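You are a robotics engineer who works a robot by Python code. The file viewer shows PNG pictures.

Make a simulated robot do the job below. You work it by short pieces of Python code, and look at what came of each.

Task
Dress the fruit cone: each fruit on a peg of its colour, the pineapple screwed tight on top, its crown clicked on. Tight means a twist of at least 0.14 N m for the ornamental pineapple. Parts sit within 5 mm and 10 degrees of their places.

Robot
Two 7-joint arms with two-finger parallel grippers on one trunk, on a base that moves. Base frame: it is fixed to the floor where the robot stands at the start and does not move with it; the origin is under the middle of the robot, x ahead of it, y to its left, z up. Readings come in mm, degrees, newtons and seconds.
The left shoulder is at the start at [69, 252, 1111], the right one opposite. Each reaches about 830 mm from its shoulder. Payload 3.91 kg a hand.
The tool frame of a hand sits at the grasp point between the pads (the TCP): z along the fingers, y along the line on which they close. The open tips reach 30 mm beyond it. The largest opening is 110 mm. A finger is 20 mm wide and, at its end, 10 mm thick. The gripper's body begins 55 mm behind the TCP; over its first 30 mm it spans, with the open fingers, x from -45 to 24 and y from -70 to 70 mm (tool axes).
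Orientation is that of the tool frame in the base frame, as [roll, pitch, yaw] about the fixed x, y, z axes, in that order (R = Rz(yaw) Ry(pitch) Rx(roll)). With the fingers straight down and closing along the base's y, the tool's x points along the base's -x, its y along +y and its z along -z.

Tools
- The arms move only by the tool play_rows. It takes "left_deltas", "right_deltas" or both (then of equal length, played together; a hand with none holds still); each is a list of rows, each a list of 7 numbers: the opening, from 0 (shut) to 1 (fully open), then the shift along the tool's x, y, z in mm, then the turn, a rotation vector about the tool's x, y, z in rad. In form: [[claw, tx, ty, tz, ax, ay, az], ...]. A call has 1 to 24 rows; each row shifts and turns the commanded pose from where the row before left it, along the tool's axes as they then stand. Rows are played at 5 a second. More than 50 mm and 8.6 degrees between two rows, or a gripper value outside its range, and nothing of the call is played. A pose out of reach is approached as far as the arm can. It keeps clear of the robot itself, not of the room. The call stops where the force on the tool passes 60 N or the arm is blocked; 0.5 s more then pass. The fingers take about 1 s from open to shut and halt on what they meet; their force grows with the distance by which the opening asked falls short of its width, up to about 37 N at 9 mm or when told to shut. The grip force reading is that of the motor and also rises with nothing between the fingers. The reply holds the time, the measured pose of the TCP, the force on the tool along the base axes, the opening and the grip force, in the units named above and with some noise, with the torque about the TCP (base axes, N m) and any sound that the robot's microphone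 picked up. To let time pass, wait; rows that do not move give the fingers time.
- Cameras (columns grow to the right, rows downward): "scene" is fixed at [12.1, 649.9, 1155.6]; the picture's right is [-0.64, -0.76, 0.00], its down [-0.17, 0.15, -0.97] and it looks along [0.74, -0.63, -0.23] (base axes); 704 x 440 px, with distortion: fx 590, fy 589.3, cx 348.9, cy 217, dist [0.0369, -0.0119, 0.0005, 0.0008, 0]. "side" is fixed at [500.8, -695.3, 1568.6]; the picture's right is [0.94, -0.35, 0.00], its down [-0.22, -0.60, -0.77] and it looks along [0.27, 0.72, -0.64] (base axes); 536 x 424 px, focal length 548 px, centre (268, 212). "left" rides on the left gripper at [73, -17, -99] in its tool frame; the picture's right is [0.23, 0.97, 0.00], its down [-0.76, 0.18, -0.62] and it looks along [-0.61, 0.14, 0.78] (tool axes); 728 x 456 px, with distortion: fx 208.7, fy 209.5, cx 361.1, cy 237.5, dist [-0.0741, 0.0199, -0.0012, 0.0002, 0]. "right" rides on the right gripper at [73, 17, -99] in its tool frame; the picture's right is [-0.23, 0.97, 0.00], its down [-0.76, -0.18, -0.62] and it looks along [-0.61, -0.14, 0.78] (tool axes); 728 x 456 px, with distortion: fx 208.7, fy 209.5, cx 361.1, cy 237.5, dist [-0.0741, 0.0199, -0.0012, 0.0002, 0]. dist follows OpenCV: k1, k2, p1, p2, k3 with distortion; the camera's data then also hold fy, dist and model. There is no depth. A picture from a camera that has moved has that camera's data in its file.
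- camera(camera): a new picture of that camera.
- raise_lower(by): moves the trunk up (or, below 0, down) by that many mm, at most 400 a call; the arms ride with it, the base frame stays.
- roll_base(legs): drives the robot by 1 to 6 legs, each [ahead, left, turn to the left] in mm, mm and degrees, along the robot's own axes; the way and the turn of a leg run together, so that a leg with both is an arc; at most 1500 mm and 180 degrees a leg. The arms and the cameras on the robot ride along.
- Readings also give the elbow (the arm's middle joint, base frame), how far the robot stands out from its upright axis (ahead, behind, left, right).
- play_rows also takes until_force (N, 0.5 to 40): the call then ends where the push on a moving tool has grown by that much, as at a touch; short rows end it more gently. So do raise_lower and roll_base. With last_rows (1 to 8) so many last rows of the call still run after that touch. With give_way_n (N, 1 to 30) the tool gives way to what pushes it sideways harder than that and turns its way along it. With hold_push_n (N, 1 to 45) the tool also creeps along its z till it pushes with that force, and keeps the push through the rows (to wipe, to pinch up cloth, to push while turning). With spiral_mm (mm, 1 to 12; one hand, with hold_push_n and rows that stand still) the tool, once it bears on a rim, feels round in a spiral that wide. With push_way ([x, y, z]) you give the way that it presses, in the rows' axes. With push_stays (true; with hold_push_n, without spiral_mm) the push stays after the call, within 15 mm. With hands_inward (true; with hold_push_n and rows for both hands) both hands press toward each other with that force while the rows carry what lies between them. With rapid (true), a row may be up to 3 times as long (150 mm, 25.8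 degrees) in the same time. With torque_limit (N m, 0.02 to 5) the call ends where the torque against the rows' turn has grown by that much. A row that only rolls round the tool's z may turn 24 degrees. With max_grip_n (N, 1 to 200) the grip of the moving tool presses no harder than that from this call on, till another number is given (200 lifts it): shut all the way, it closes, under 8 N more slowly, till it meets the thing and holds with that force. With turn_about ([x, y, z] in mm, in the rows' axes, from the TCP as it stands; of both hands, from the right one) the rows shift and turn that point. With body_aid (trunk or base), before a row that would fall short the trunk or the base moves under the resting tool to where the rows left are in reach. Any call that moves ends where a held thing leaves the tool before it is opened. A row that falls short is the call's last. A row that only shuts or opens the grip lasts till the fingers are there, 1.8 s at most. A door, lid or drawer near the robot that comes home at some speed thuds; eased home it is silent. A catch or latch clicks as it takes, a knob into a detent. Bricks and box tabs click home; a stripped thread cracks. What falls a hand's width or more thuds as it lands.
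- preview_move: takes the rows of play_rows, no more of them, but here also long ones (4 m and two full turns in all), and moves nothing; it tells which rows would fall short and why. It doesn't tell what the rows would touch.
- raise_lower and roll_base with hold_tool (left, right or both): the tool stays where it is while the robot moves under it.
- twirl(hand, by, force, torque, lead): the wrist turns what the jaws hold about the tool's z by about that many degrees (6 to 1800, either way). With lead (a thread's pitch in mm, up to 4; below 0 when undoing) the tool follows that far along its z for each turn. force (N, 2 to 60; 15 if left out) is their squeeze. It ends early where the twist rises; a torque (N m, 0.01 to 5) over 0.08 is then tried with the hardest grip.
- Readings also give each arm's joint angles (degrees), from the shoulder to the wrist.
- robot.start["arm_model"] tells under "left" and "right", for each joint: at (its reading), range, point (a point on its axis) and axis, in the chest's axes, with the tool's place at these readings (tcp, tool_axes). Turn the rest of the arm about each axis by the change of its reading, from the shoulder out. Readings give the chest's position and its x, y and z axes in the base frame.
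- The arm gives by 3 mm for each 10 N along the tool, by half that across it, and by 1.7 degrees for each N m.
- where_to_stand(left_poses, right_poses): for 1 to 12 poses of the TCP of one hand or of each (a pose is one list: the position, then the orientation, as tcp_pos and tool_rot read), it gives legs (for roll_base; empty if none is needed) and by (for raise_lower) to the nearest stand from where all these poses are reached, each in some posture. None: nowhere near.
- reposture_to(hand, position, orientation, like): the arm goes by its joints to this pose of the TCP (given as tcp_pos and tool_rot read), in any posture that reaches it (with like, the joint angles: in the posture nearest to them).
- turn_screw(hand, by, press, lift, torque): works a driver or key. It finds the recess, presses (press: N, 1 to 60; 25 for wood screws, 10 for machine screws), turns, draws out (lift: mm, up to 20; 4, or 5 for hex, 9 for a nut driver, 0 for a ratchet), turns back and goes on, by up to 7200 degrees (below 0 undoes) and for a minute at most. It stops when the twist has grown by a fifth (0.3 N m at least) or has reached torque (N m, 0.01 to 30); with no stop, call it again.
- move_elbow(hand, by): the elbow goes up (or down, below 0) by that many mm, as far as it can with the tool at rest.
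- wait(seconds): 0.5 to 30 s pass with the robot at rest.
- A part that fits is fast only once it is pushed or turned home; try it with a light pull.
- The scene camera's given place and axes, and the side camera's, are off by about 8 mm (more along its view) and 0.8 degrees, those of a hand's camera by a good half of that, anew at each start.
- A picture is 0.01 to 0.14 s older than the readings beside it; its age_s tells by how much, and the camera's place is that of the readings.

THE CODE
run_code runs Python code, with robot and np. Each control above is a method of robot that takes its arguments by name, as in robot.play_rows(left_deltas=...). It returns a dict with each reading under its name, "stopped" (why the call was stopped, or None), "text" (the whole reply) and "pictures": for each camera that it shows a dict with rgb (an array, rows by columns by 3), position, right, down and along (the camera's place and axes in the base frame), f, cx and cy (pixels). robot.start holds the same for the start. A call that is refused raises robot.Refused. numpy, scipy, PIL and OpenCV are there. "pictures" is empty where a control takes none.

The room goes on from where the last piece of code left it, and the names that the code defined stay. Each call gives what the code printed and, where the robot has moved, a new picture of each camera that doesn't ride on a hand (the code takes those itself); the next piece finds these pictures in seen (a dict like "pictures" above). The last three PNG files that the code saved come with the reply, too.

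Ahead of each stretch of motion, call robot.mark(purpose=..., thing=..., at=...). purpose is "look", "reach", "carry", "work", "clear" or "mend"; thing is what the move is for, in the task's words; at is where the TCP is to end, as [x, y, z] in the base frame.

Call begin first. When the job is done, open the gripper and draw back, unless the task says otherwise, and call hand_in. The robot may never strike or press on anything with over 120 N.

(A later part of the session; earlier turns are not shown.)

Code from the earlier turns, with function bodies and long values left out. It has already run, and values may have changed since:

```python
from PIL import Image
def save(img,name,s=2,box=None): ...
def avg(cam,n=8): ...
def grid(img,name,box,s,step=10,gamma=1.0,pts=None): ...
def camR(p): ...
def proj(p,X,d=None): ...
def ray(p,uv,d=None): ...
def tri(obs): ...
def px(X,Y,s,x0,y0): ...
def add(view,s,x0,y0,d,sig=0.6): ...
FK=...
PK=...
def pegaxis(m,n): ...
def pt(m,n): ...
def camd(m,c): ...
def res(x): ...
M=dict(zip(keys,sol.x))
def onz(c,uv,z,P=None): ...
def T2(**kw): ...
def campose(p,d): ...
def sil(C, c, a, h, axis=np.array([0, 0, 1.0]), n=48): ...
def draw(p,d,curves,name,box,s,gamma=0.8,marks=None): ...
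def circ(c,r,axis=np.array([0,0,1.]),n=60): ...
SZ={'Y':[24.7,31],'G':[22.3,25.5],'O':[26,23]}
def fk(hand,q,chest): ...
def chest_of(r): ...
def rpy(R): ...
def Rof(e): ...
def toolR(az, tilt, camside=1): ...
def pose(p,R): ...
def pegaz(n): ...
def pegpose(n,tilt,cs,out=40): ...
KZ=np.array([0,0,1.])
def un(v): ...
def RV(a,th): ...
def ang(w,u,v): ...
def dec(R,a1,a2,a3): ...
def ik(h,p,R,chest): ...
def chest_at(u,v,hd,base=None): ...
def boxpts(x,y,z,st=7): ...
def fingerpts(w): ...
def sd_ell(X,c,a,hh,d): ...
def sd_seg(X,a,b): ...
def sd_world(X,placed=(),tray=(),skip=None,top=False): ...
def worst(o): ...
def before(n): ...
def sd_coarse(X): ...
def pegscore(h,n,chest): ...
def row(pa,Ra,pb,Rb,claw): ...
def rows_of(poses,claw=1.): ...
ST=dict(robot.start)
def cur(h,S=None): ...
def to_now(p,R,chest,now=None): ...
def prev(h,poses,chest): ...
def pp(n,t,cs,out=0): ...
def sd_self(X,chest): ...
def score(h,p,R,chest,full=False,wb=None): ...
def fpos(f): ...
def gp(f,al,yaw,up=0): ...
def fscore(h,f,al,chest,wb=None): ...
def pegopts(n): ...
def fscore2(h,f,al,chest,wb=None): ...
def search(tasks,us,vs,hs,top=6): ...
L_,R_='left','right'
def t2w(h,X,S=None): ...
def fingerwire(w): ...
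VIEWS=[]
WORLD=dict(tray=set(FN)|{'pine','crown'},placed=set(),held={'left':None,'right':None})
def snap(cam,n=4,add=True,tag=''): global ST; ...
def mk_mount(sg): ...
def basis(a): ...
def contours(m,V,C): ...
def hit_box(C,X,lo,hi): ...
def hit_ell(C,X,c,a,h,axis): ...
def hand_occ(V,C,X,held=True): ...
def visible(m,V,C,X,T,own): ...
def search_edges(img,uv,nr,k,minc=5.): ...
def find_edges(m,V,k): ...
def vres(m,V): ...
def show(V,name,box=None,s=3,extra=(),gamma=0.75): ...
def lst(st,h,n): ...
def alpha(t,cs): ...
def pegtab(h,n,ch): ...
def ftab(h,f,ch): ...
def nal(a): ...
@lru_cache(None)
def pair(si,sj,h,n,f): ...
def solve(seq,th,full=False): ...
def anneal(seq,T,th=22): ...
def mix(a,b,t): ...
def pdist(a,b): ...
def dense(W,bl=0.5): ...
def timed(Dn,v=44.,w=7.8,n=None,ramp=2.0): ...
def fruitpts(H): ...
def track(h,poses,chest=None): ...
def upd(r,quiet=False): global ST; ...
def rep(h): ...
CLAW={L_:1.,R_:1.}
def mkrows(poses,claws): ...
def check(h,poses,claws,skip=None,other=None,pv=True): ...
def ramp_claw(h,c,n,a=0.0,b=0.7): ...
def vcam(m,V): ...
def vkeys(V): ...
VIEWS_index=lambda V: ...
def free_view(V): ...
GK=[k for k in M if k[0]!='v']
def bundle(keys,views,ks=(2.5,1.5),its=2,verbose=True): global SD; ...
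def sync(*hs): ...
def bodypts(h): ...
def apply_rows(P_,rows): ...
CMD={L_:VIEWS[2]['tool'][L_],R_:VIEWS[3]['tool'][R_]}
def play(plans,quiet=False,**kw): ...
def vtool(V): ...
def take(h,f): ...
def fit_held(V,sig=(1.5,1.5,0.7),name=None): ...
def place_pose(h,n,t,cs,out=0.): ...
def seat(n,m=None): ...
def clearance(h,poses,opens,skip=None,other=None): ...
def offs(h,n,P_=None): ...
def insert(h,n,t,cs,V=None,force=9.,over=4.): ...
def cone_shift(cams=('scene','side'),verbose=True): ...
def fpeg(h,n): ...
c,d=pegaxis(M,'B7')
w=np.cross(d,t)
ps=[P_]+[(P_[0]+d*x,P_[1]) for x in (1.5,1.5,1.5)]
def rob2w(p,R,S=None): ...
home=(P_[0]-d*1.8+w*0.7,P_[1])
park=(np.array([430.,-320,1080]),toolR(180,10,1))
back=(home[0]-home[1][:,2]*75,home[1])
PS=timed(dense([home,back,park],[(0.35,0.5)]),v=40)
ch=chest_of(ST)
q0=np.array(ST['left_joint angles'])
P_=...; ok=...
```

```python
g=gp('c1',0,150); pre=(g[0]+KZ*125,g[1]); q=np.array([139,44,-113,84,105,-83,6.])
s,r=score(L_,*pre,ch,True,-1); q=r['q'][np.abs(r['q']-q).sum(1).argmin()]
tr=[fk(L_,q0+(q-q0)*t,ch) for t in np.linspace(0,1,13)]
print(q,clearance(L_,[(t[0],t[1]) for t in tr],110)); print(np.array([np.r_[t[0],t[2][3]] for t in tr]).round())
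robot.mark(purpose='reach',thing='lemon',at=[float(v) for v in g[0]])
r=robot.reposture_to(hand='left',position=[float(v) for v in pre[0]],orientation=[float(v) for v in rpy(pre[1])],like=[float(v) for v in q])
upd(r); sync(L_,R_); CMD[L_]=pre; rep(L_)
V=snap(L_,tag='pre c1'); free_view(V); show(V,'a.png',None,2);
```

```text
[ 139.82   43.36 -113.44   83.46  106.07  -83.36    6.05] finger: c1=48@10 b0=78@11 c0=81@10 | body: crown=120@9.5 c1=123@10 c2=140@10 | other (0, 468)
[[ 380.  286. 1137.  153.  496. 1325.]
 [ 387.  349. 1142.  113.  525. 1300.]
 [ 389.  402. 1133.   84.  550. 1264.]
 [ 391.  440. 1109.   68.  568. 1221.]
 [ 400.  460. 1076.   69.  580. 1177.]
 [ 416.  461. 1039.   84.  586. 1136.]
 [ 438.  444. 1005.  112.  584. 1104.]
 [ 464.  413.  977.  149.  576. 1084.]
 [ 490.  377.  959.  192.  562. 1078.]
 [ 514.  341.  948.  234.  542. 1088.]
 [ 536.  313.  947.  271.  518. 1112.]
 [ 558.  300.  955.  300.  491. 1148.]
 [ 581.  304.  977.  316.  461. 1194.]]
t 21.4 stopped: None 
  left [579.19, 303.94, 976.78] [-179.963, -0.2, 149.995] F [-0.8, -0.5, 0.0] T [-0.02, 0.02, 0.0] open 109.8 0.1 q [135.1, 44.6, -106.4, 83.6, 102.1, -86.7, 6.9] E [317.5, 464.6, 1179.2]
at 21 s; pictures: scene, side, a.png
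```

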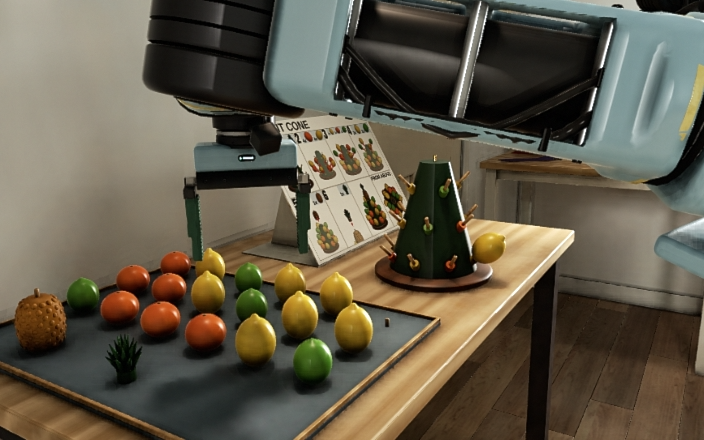

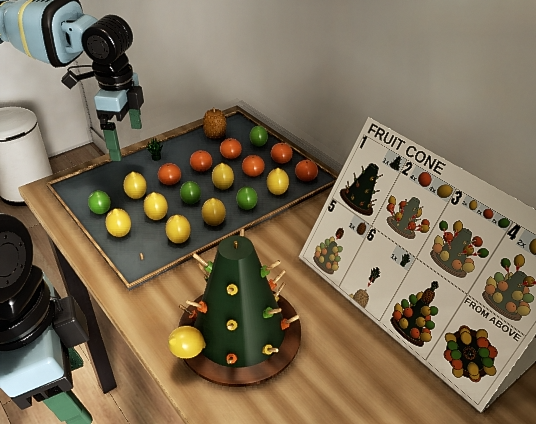

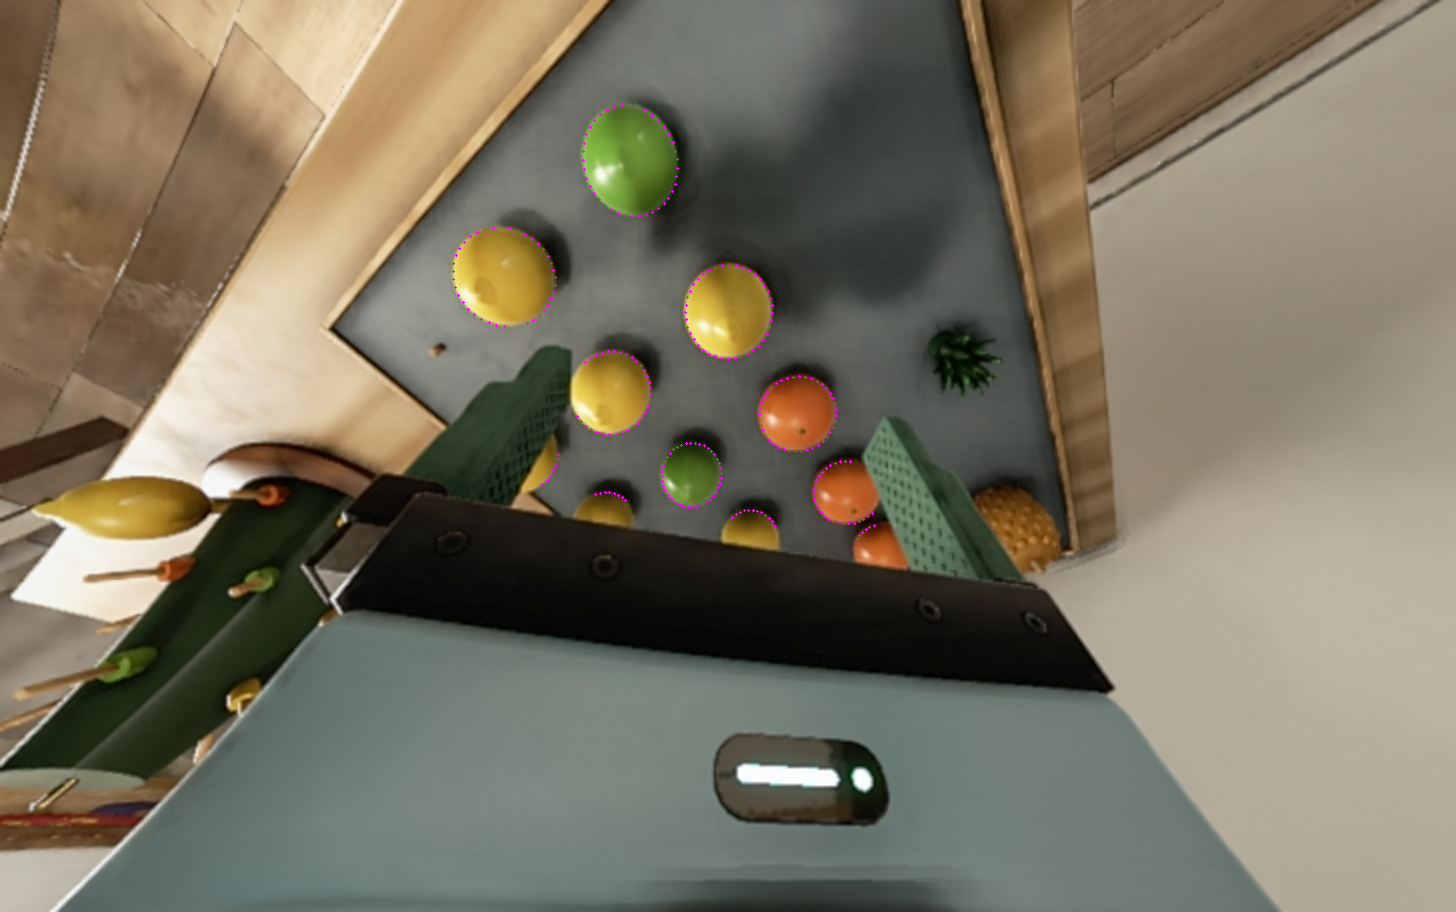

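```python
bundle(GK,VIEWS,ks=(2,1.5),verbose=False)
print({k:round(M[k],2) for k in ['cx','cy','phi','zB','zY']+[f'left{i}' for i in range(6)]})
CMD[R_]=mix(CMD[R_],cur(R_),0.7)
def play(plans,quiet=False,contact=False,**kw):
    """plans: {hand:(poses,claws)}; poses[0] is the commanded pose at the start"""
    rows={h:mkrows(*pl) for h,pl in plans.items()}; n=max(len(r) for r in rows.values())
    for h in rows: rows[h]+=[[rows[h][-1][0],0,0,0,0,0,0]]*(n-len(rows[h])); CLAW[h]=rows[h][-1][0]
    k=int(np.ceil(n/24)); sz=int(np.ceil(n/k))
    for i in range(0,n,sz):
        r=robot.play_rows(**{h+'_deltas':rows[h][i:i+sz] for h in rows},**kw)
        r={k:v for k,v in r.items() if 'joints allow' not in k and not k.startswith('stopped in')}; upd(r,True)
        ex={k:v for k,v in r.items() if k not in robot.start and 'mean force' not in k}
        print('t',r['time'],'stopped:',(r['stopped'] or '-')[:200 if 'until_force' not in kw else 75],ex or '')
        for h in rows: CMD[h]=apply_rows(CMD[h],rows[h][i:i+sz])
        if r['stopped']: break
    for h in plans:
        sync(h); ps=plans[h][0]
        if r['stopped'] and 'until_force' in kw:
            Dn=[mix(a,b,t) for a,b in zip(ps[:-1],ps[1:]) for t in np.linspace(0,1,21)]; CMD[h]=min(Dn,key=lambda q:np.linalg.norm(q[0]-cur(h)[0]))
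        elif r['stopped'] or 'hold_push_n' in kw or 'give_way_n' in kw: CMD[h]=cur(h)
        elif not contact: CMD[h]=mix(CMD[h],cur(h),0.4)
        if not quiet: rep(h); print('   off target',np.round(cur(h)[0]-ps[-1][0],1),round(pdist(cur(h),ps[-1])[1],2))
    return r
def local_fit(V,ks=(3,1.5)):
    """only this view's own small pose error"""
    if not V.get('id'): free_view(V)
    bundle([],[V],ks=ks,verbose=False); print('  view',V['tag'],0 if V['E'] is None else len(V['E']['idx']),round(float(V.get('rms',0)),2),np.round([M[k] for k in vkeys(V)],2))
def grip(h,f,img='a.png'):
    V=snap(h,tag='at '+f); local_fit(V); p,R=vtool(V); e=R.T@(pt(M,f)-p); print('  fruit in tool',e)
    if np.hypot(e[0],e[1])>5: show(V,img,None,2); raise RuntimeError('fruit is off')
    P_=CMD[h]; w=2*SZ[FK[f]][0]
    if abs(e[1])>0.9 or abs(e[0])>2:
        tg=(P_[0]+R@np.array([e[0],e[1],0]),P_[1]); r=play({h:([P_,tg,tg],[(w+7)/110,0])},contact=True)
    else: r=play({h:([P_,P_],[0])},contact=True)
    take(h,f); H=WORLD['held'][h]; c0=H['c'].copy()
    if abs(ST[h+'_opening']-(w-1.2))>2.5: raise RuntimeError('odd width')
    H['c'][1]*=0.3
    V=snap(h,add=False); c=fit_held(V,name=img)
OPEN=66/110
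g=gp('c1',0,150); PS=timed(dense([CMD[L_],g]),v=34); cl=ramp_claw(L_,OPEN,len(PS)-1,0,0.3)
if check(L_,PS,cl):
    play({L_:(PS,cl)}); grip(L_,'c1')
```

```text
{'cx': np.float64(672.71), 'cy': np.float64(-126.9), 'phi': np.float64(-117.4), 'zB': np.float64(840.17), 'zY': np.float64(835.57), 'left0': np.float64(-3.1), 'left1': np.float64(1.0), 'left2': np.float64(-0.25), 'left3': np.float64(-0.43), 'left4': np.float64(0.22), 'left5': np.float64(0.08)}
left 6 rows; clearance finger: c1=9@5 table=19@6 c2=26@5 | body: c1=38@6 b1=41@6 c2=53@6 | other (0, 493)
  margins [30, 31, 33, 35, 36, 38, 38]
  preview: every row is in reach
t 23.0 stopped: - 
  left [579.19, 305.03, 851.4] [179.869, -0.228, 150.011] F [-0.8, -0.5, 0.3] T [0.02, -0.01, 0.03] open 66.1 0.0 q [126.6, 43.8, -112.5, 83.9, 97.2, -73.4, 8.0] E [329.0, 461.7, 1125.9]
   off target [-1.3  0.7 -0.2] 0.26
  view at c1 104 0.45 [-0.63  0.83 -1.07 -0.05 -0.08 -0.04]
  fruit in tool [-1.23  0.77 17.23]
t 24.1 stopped: - 
  left [579.13, 305.13, 851.33] [179.862, -0.209, 150.014] F [-0.2, 0.3, 0.6] T [-0.01, -0.02, -0.01] open 46.6 36.8 q [126.6, 43.8, -112.5, 83.9, 97.2, -73.4, 8.0] E [329.7, 461.7, 1128.5]
   off target [-0.8  0.5 -0.2] 0.15
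held centre [-1.36 -0.08 17.37] was [-1.6  -0.02 15.76] n 79 rms 0.28
at 24 s; pictures: scene, side, a.png
```

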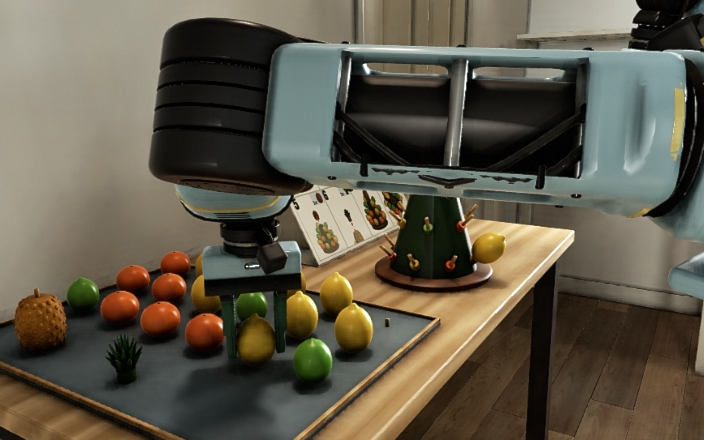

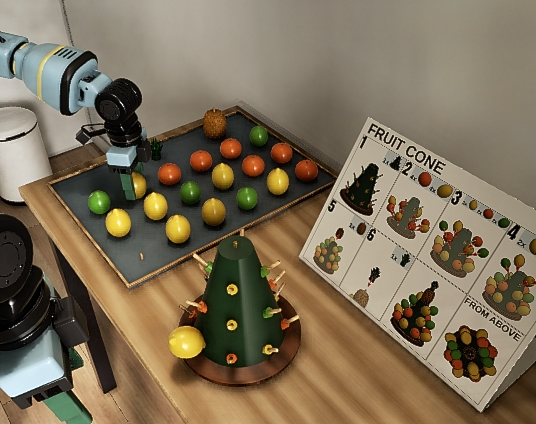

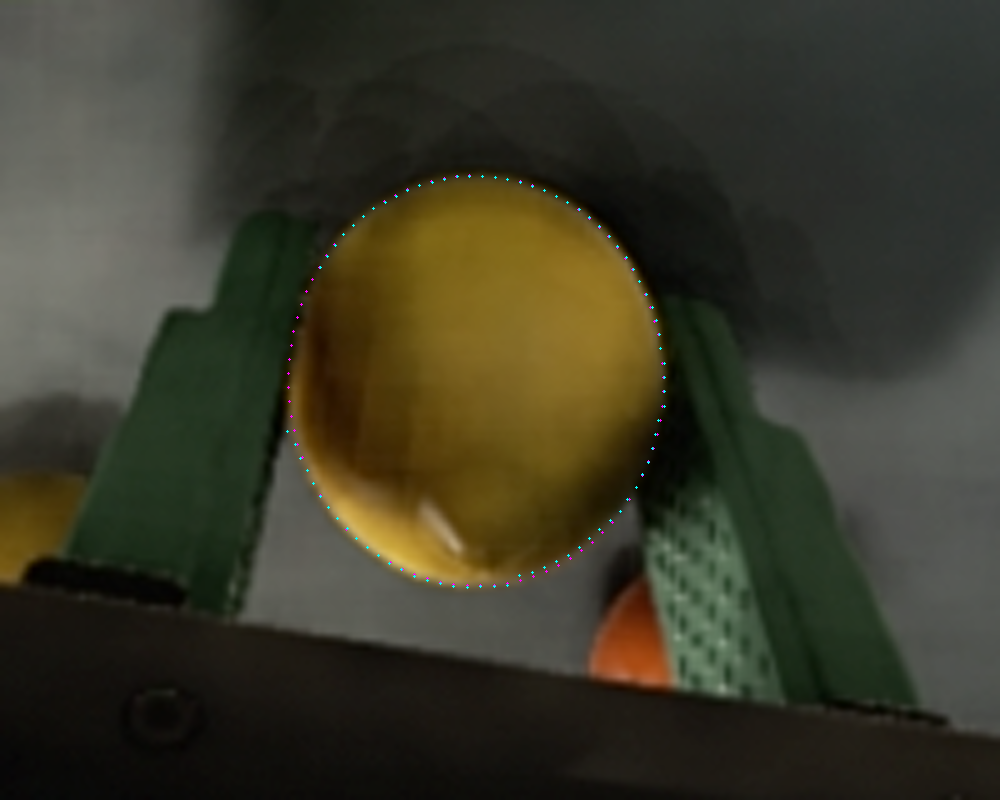

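```python
def plan_carry(h,n,t,cs,lift=75,vias=(),out=42,app=45,fr=0.15,v=42,start=None):
    P_=start or CMD[h]; tgt=place_pose(h,n,t,cs,out); d=pegaxis(M,n)[1]
    W=[P_]+([(P_[0]+KZ*lift,P_[1])] if lift else []); bl=[(0.6,0.5)] if lift else []
    for x in vias: W.append(x); bl.append(0.5)
    A=(tgt[0]+d*app,mix(tgt,W[-1],fr)[1]); W+=[A,tgt]; bl.append((0.5,0.75))
    return timed(dense(W,bl),v=v)
def carry(h,n,t,cs,PS,thing,img='b.png',glob=False):
    robot.mark(purpose='carry',thing=thing,at=[float(v) for v in place_pose(h,n,t,cs,0)[0]])
    r=play({h:(PS,0)})
    if r['stopped']: raise RuntimeError('stopped')
    V=snap(h,tag='pre '+n); free_view(V)
    if glob: bundle(GK,VIEWS,ks=(2.5,1.5))
    else: local_fit(V)
    show(V,img,(120,30,610,340),3); return V
NAME={'Y':'lemon','O':'orange','G':'lime'}
PS=plan_carry(L_,'B5',45,1)
if check(L_,PS,0,skip='B5') and check(L_,[CMD[L_],PS[-1],place_pose(L_,'B5',45,1,0)],0,skip='B5'):
    V=carry(L_,'B5',45,1,PS,'lemon',glob=True); c=fit_held(V,sig=(2,1,1.5),name='a.png')
    p,R=vtool([W for W in VIEWS if W['tag']=='at c1'][0]); print('from the grasp view',R.T@(pt(M,'c1')-p))
```

```text
left 11 rows; clearance finger: table=18@0 b1=26@4.5 a1=28@7 | body: a1=34@11 b1=41@0 c2=53@0 | held: table=2@0 b1=13@4 a1=22@6.5 | other (11, 311)
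  margins [37, 37, 35, 37, 39, 43, 48, 51, 54, 51, 48, 47]
  preview: every row is in reach
left 2 rows; clearance finger: a1=1@0.5 table=18@0 cone=20@2 | body: a1=19@2 b1=41@0 M4=43@2 | held: a1=-16@0.5 table=2@0 cone=3@2 | other (2, 300)
  margins [37, 47, 41]
  preview: every row is in reach
t 26.7 stopped: - 
  left [628.21, 7.91, 898.2] [179.866, 45.017, 107.892] F [-0.4, 0.3, 0.3] T [0.0, 0.0, 0.02] open 46.6 37.0 q [111.7, 24.7, -91.1, 77.6, 103.9, -42.6, -28.2] E [384.1, 362.9, 1065.2]
   off target [-1.6 -0.5 -2.3] 0.3
cx=672.07(0.52) cy=-127.04(0.43) phi=-117.45(0.09) zs=1015.20(0.84) el=44.74(0.30) L=27.48(0.23) rB=78.95(0.13) zB=840.23(0.52) rM=62.19(0.15) zM=901.35(0.52) rT=45.49(0.19) zT=962.50(0.52) zY=835.62(0.55) zG=831.13(0.57) zO=828.88(0.60) scene0=6.23(1.11) scene1=10.04(1.10) scene2=-11.59(0.99) scene3=-0.20(0.06) scene4=0.67(0.08) scene5=1.01(0.04) side0=-1.94(1.17) side1=-1.82(0.88) side2=7.51(1.28) side3=-0.20(0.04) side4=0.86(0.06) side5=0.28(0.06) left0=-2.93(0.40) left1=1.54(0.49) left2=-1.55(0.55) left3=-0.40(0.09) left4=0.25(0.09) left5=0.16(0.07) right0=-3.21(0.35) right1=-3.06(0.45) right2=-3.11(0.51) right3=-0.32(0.06) right4=-0.02(0.06) right5=-0.18(0.06) aY=24.51(0.05) hY=31.11(0.13) aG=22.38(0.07) hG=26.60(0.21) aO=26.07(0.11) hO=23.44(0.24) rp=2.86(0.06) rc=7.65(0.05) zt=1004.16(0.52) rt=26.03(0.14) zb=814.95(0.53) rb=77.77(0.15) Le=27.55(0.30) tz=29.43(0.60) tx=9.57(0.23) ty=0.87(0.29)
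   scene start 776 0.31 []
   side start 1007 0.25 []
   left start 332 0.23 [-0.14 -0.21  0.04  0.01  0.02 -0.01]
   right start 484 0.29 [ 0.28  0.25 -0.11  0.05  0.   -0.04]
   right pre a0 380 0.23 [-0.41  0.04  0.24 -0.   -0.03 -0.01]
   right at a0 193 0.29 [-0.01 -0.38  0.04  0.03 -0.   -0.07]
   right pre B7 255 0.37 [ 0.06  0.01 -0.2  -0.1   0.03  0.11]
   left pre c1 283 0.25 [ 0.01 -0.16  0.49  0.02 -0.   -0.  ]
   left at c1 107 0.45 [-0.42  0.33 -0.56 -0.04 -0.09 -0.  ]
   left pre B5 51 0.3 [ 0.47  0.08  0.02 -0.01  0.08  0.02]
held centre [-0.54  0.02 15.38] was [-1.6  -0.02 15.76] n 78 rms 0.22
from the grasp view [-0.93  0.87 16.47]
at 27 s; pictures: scene, side, b.png, a.png
```

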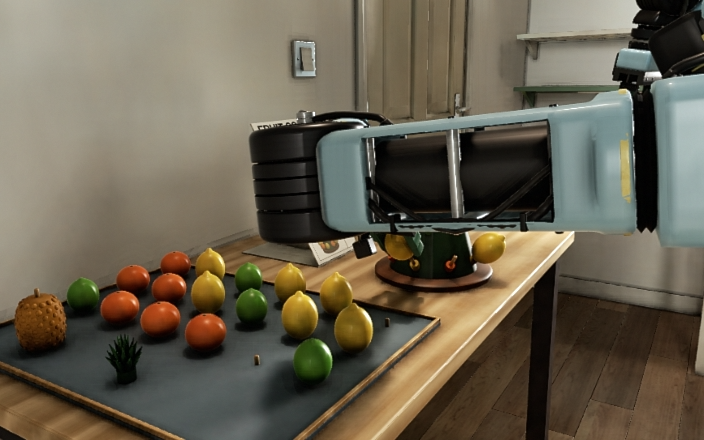

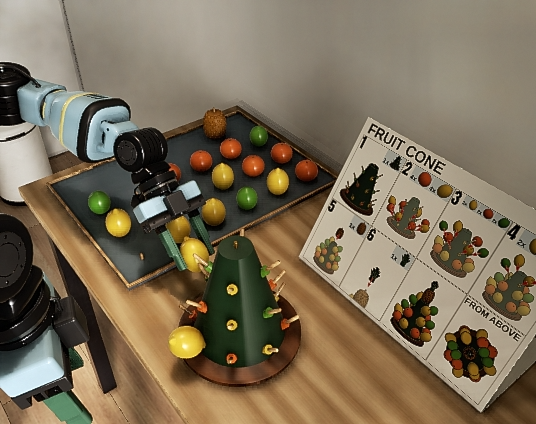

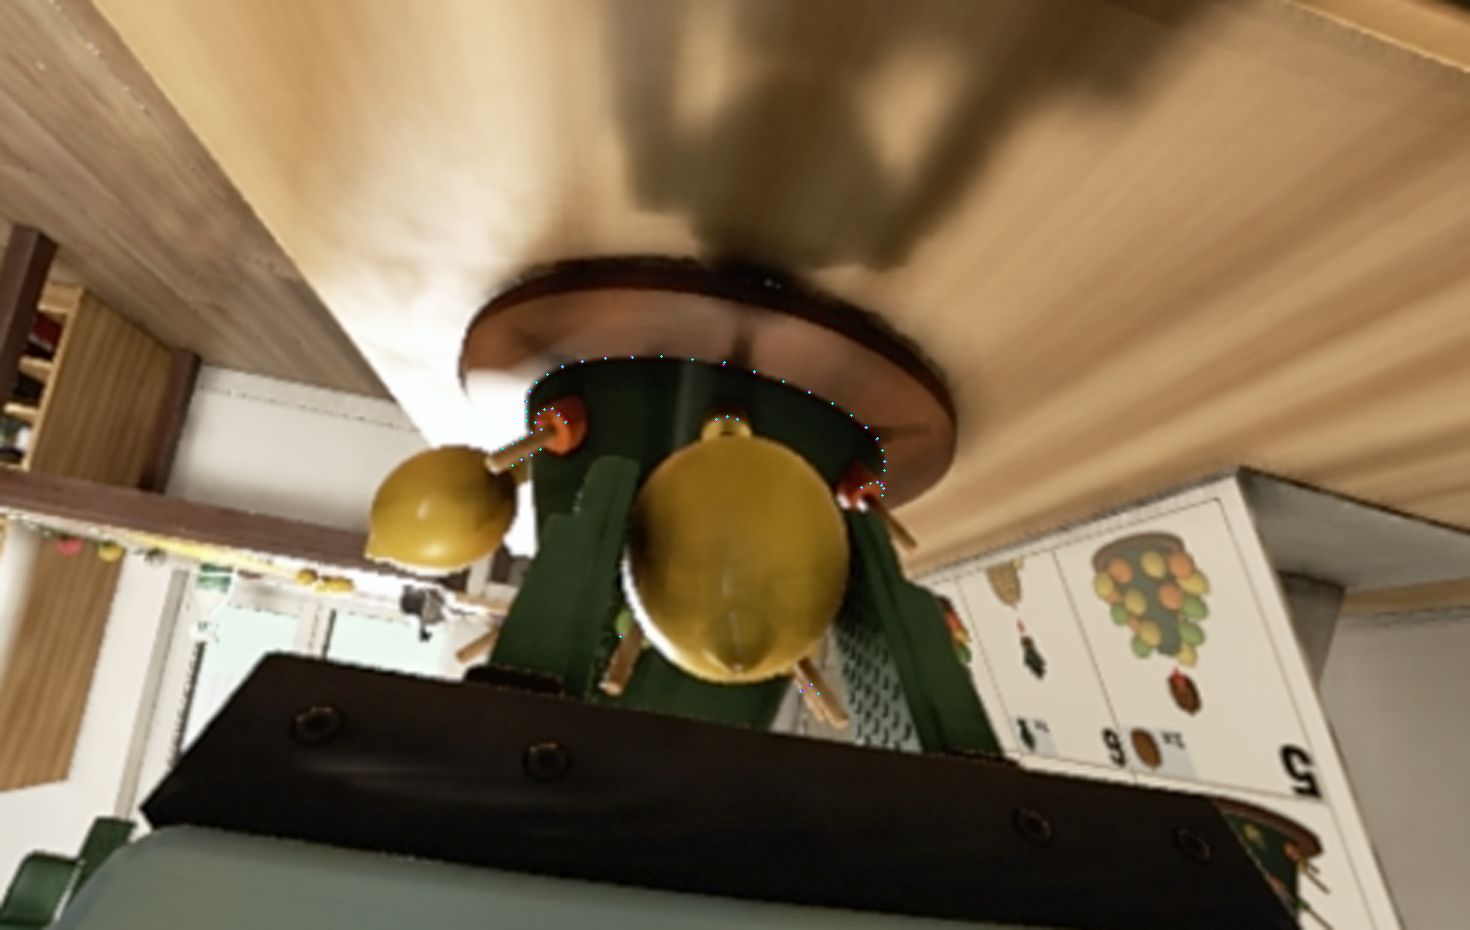

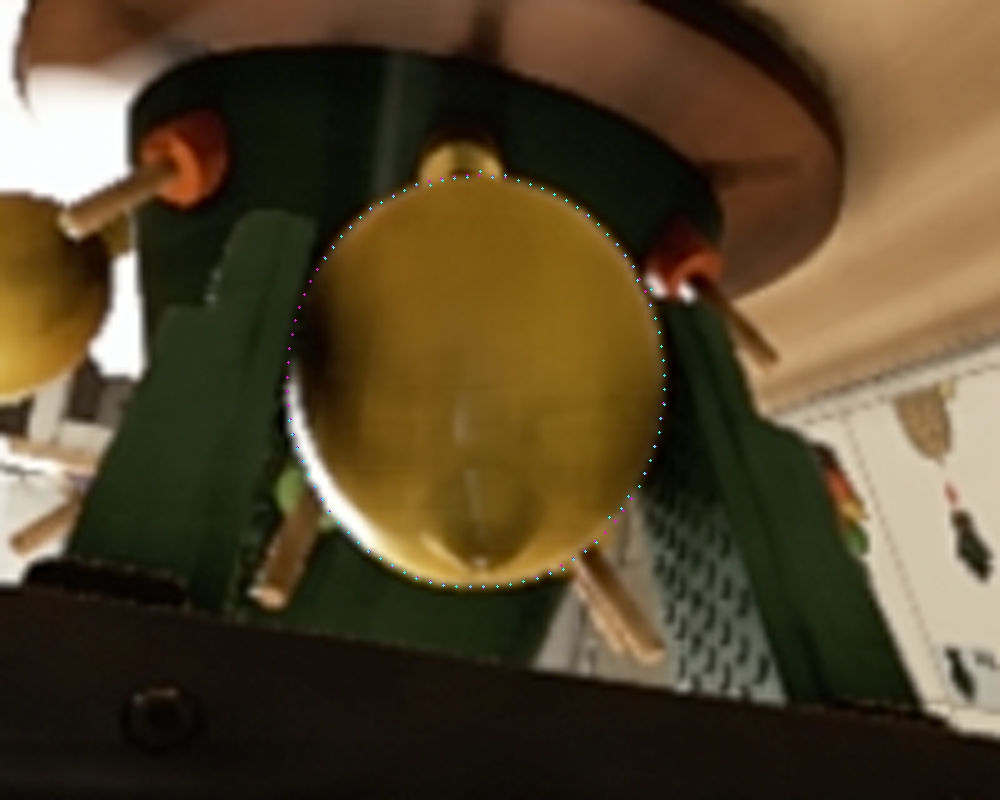

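```python
WORLD['held'][L_]['c']=np.array([-0.8,0,15.8])
def insert(h,n,t,cs,V=None,force=9.,over=5.,trust=0.75):
    act=vtool(V) if V is not None else cur(h); o=offs(h,n,act); print('  before',o); o=o['out']
    err=CMD[h][0]-cur(h)[0]; vis=cur(h)[0]-act[0]
    def cmd(out):
        T=place_pose(h,n,t,cs,out); Q=CMD[h][1]@act[1].T
        return T[0]+err*trust+vis,Q@T[1]
    a=min(o-3,36.); outs=np.linspace(a,-over,max(2,int(np.ceil((a+over)/5))+1))
    ps=[CMD[h]]+[cmd(x) for x in outs]
    r=play({h:(ps,0)},until_force=force,contact=True); o=offs(h,n); print('  ',o,fpeg(h,n)); return o
o=insert(L_,'B5',45,1,V)
```

```text
before {'side': 0.18, 'up': -2.48, 'out': 40.24, 'tilt': 0.32}
t 29.5 stopped: stopped in row 10 (left hand): the force on the tool changed by as much as  
  left [638.12, -21.07, 872.54] [179.853, 45.174, 107.205] F [-3.1, 2.5, -0.8] T [0.09, 0.04, -0.03] open 46.6 36.4 q [108.6, 18.9, -90.2, 70.6, 103.4, -42.1, -31.2] E [387.4, 329.3, 1049.0]
   off target [-1.4  2.9  3.4] 0.13
   {'side': 0.57, 'up': 1.04, 'out': 0.37, 'tilt': 0.27} {'Fside': 2.2, 'Fup': -2.9, 'Fout': 1.8}
at 29 s; pictures: scene, side
```

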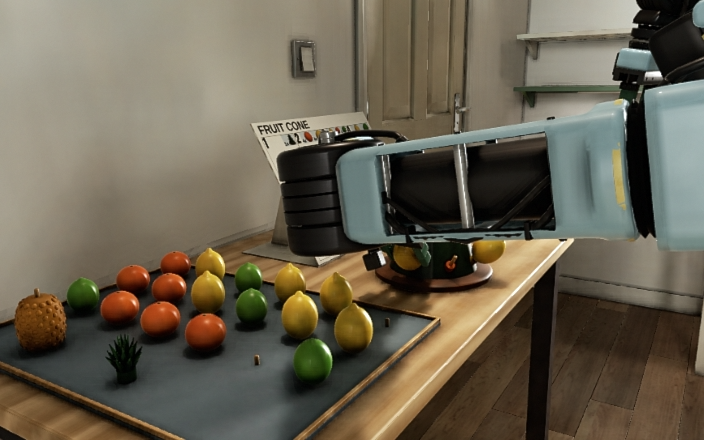

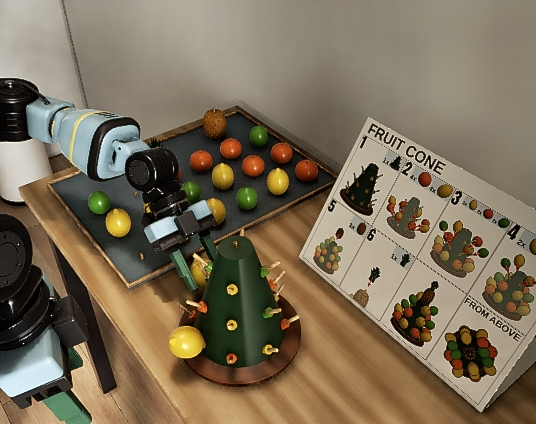

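```python
def released(h,n):
    H=WORLD['held'][h]; WORLD['held'][h]=None; WORLD['placed'].add(n); return (2*H['a']+9)/110
def plan_reach(h,g,back=70,vias=(),up=95,fr=0.1,v=44,start=None,backdir=None):
    P_=start or CMD[h]; W=[P_]; bl=[]
    if back: W.append((P_[0]+(-P_[1][:,2] if backdir is None else backdir)*back,P_[1])); bl.append((0.45,0.5))
    for x in vias: W.append(x); bl.append(0.5)
    W+=[(g[0]-g[1][:,2]*up,mix(g,W[-1],fr)[1]),g]; bl.append((0.5,0.5))
    return timed(dense(W,bl),v=v)
def go_reach(h,f,PS,c0=None,extra=None,thing=None):
    """optionally open first (c0), then along PS to the grasp pose"""
    n=len(PS)-1; op=(2*SZ[FK[f]][0]+16)/110 if f in FK else 0.7
    c=CLAW[h] if c0 is None else c0; cl=c+(op-c)*np.clip((np.arange(1,n+1)/n-0.3)/0.3,0,1)
    o0=ST[h+'_opening']; ST[h+'_opening']=c*110; ok=check(h,PS,cl,other=None if extra is None else list(extra.values())[0][0]); ST[h+'_opening']=o0
    return ok,cl
def run_reach(h,f,PS,cl,c0=None,thing0=None):
    if c0 is not None:
        robot.mark(purpose='clear',thing=thing0,at=[float(v) for v in PS[3][0]]); play({h:([CMD[h],CMD[h]],[c0])},quiet=True,contact=True)
    robot.mark(purpose='reach',thing=NAME[FK[f]] if f in FK else f,at=[float(v) for v in PS[-1][0]])
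    r=play({h:(PS,cl)})
    if r['stopped']: raise RuntimeError('stopped')
c0=released(L_,'B5'); g=gp('c2',0,165); PS=plan_reach(L_,g,back=80,vias=[(np.array([600,190,985.]),toolR(135,20,1))])
ok,cl=go_reach(L_,'c2',PS,c0)
```

```text
left 15 rows; clearance finger: B5=5@1 c2=8@14 table=12@15 | body: a1=19@0 B5=38@0 crown=39@15 | other (0, 299)
  margins [39, 41, 45, 50, 55, 53, 49, 44, 41, 39, 38, 35, 23, 20, 18, 17]
  preview: every row is in reach
at 29 s; pictures: scene, side
```

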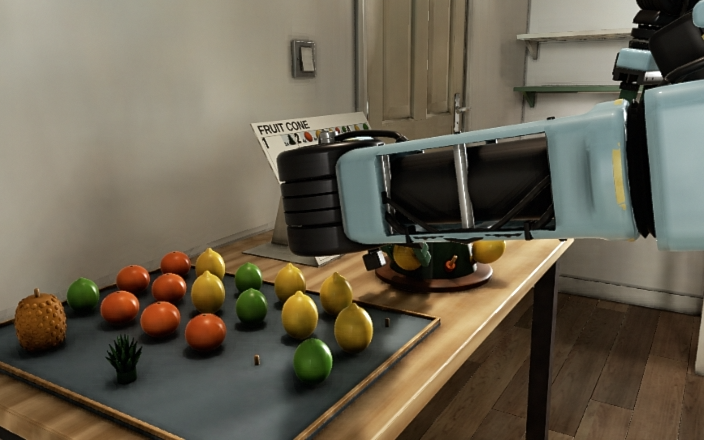

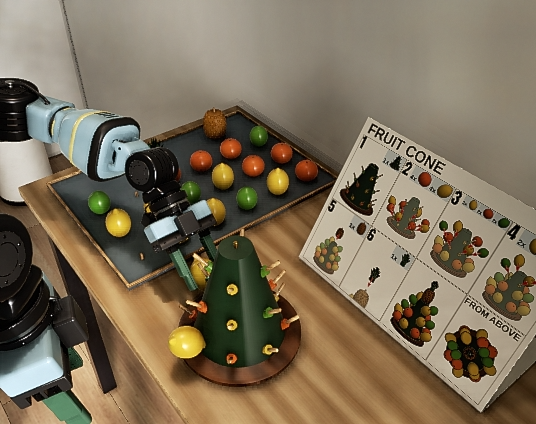

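```python
run_reach(L_,'c2',PS,cl,c0,'lemon'); grip(L_,'c2')
```

```text
t 30.4 stopped: - 
t 33.9 stopped: - 
  left [659.95, 329.83, 846.88] [-179.786, 0.153, 164.568] F [0.0, 0.5, -0.2] T [0.01, 0.02, 0.02] open 67.5 0.1 q [119.4, 31.7, -106.7, 52.1, 100.8, -76.9, 3.7] E [368.8, 401.9, 1100.2]
   off target [-1.7 -0.   2. ] 0.51
  view at c2 86 0.55 [ 0.74  0.85  0.22 -0.07  0.04 -0.01]
  fruit in tool [-0.85 -0.5  18.45]
t 34.8 stopped: - 
  left [661.11, 329.58, 846.53] [-179.777, 0.117, 164.987] F [-0.7, 0.0, 0.8] T [0.02, -0.04, -0.03] open 49.9 37.0 q [119.4, 31.7, -106.6, 52.1, 100.7, -76.9, 4.2] E [368.8, 401.9, 1100.2]
   off target [ 0.2 -0.3  0.9] 0.22
held centre [-0.02  0.23 17.35] was [-0.4   0.14 17.65] n 68 rms 0.28
at 35 s; pictures: scene, side, a.png
```

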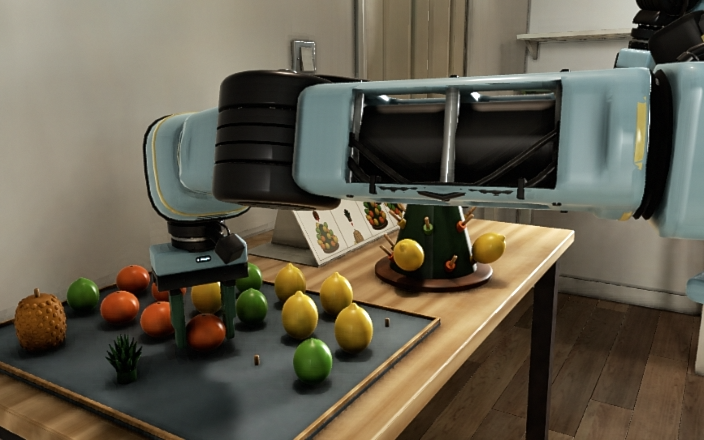

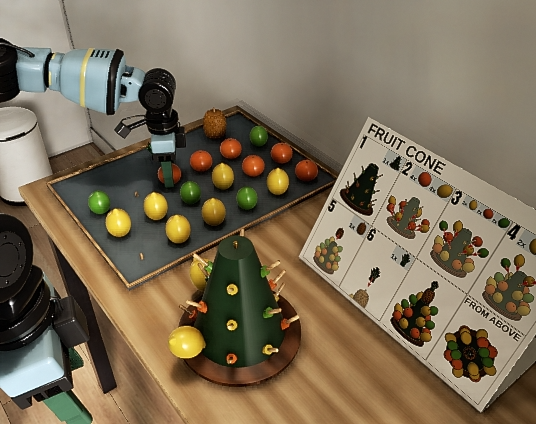

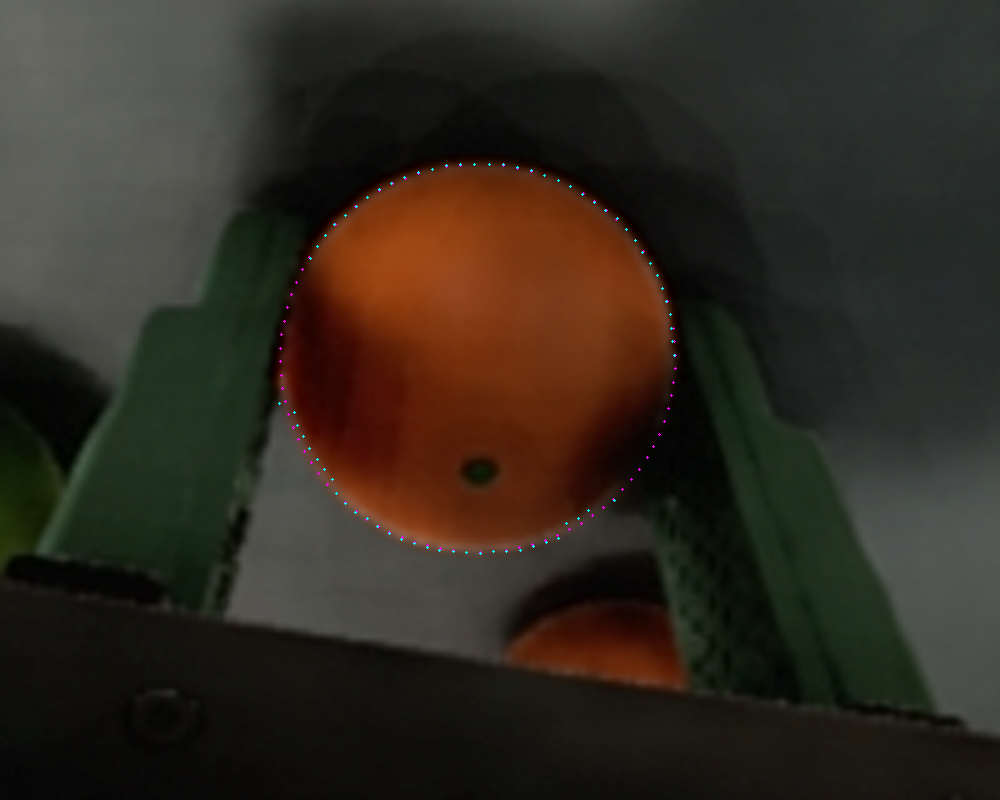

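```python
def check_insert(h,n,t,cs,PS):
    ps=[place_pose(h,n,t,cs,o) for o in(42,28,14,0)]; H=WORLD['held'][h]
    print('  insert:',clearance(h,ps,2*H['a'],skip=n),track(h,ps))
    rows=mkrows(PS[:-1:2]+[PS[-1]]+ps[2:],0); t=robot.preview_move(**{h+'_deltas':rows})['text']; print('  preview:',t); return t.startswith('every')
def carry(h,n,t,cs,PS,img='b.png',glob=False):
    robot.mark(purpose='carry',thing=NAME[PK[n]],at=[float(v) for v in place_pose(h,n,t,cs,0)[0]])
    r=play({h:(PS+[PS[-1]],0)})
    if r['stopped']: raise RuntimeError('stopped')
    V=snap(h,tag='pre '+n); free_view(V)
    if glob: bundle(GK,VIEWS,ks=(2.5,1.5),verbose=False); print({k:round(float(M[k]),2) for k in ['cx','cy','phi','el','zB','zM','zT','zY']+[f'{h}{i}' for i in range(6)]},np.round([M[k] for k in vkeys(V)],2))
    else: local_fit(V)
    H=WORLD['held'][h]; c=fit_held(V,sig=(1.5,1,0.7)); 
    if np.linalg.norm(c-H['c'])>3.5: raise RuntimeError('fruit moved in the hand')
    H['c']=(H['c']+c)/2
    p,R=V['tool'][h]; C,_=campose(V['p'],vcam(M,V))
    show(V,img,(120,30,610,340),3,extra=[sil(C,R@H['c']+p,H['a'],H['h'],R@H['ax'])[0]]); return V
PS=plan_carry(L_,'B6',45,1,lift=90,vias=[(np.array([560,120,975.]),toolR(158,22,1))])
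ok=check(L_,PS,0,skip='B6',pv=False); ok=check_insert(L_,'B6',45,1,PS)
```

```text
left 15 rows; clearance finger: table=13@0 b2=29@0 B7=31@15 | body: crown=39@0 b2=41@0 c3=52@0 | held: table=2@0 c3=33@0 cone=39@15 | other (14, 186)
  margins [18, 18, 19, 24, 36, 37, 38, 38, 40, 38, 35, 34, 34, 37, 37, 37]
  insert: finger: B7=10@3 B5=10@3 cone=15@3 | body: M4=44@3 M5=45@3 table=51@3 | held: cone=2@3 B7=23@3 B5=23@3 | other (0, 187) [37, 36, 35, 33]
  preview: every row is in reach
at 35 s; pictures: scene, side
```

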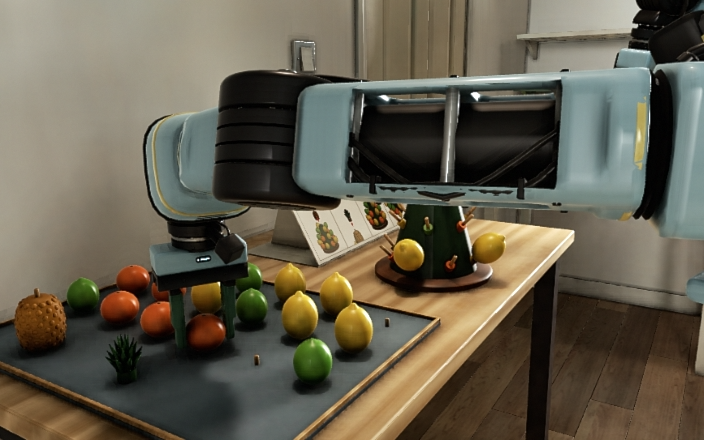

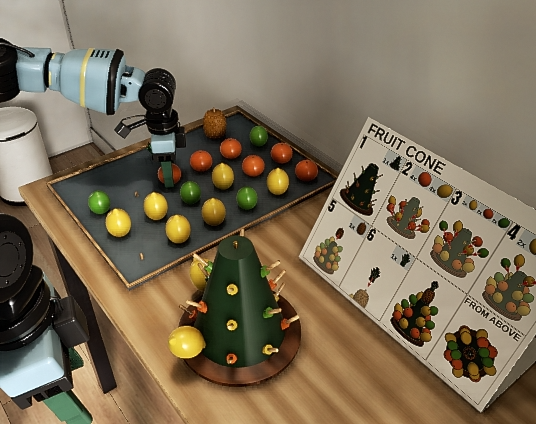

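```python
V=carry(L_,'B6',45,1,PS,glob=True)
o=insert(L_,'B6',45,1,V,trust=0.4)
```

```text
t 38.2 stopped: - 
  left [552.23, -64.8, 898.69] [-179.837, 45.276, 152.585] F [0.3, 0.0, 0.0] T [0.01, -0.02, 0.01] open 49.9 36.7 q [123.4, 11.7, -107.5, 101.9, 43.2, -58.1, 82.8] E [402.3, 295.5, 1119.5]
   off target [ 2.  -1.   1.3] 0.13
{'cx': 671.59, 'cy': -127.09, 'phi': -117.45, 'el': 44.78, 'zB': 840.57, 'zM': 901.62, 'zT': 962.66, 'zY': 835.7, 'left0': -2.71, 'left1': 1.61, 'left2': -1.05, 'left3': -0.34, 'left4': 0.09, 'left5': 0.14} [-0.01 -0.5   0.13  0.05 -0.09  0.07]
held centre [-0.12  0.02 17.59] was [-0.4   0.14 17.65] n 73 rms 0.21
  before {'side': -0.03, 'up': 1.85, 'out': 40.49, 'tilt': 0.12}
t 40.9 stopped: stopped in row 10 (left hand): the force on the tool changed by as much as  
  left [575.73, -76.58, 869.01] [-179.721, 45.482, 152.604] F [-3.4, 0.1, 0.8] T [0.05, 0.04, -0.02] open 49.9 36.7 q [120.0, 8.8, -108.8, 94.1, 41.3, -53.9, 81.3] E [404.4, 274.1, 1103.3]
   off target [-3.4  2.2  4. ] 0.07
   {'side': -0.63, 'up': -0.19, 'out': 1.41, 'tilt': 0.14} {'Fside': 1.5, 'Fup': -1.6, 'Fout': 2.7}
at 41 s; pictures: scene, side, b.png
```

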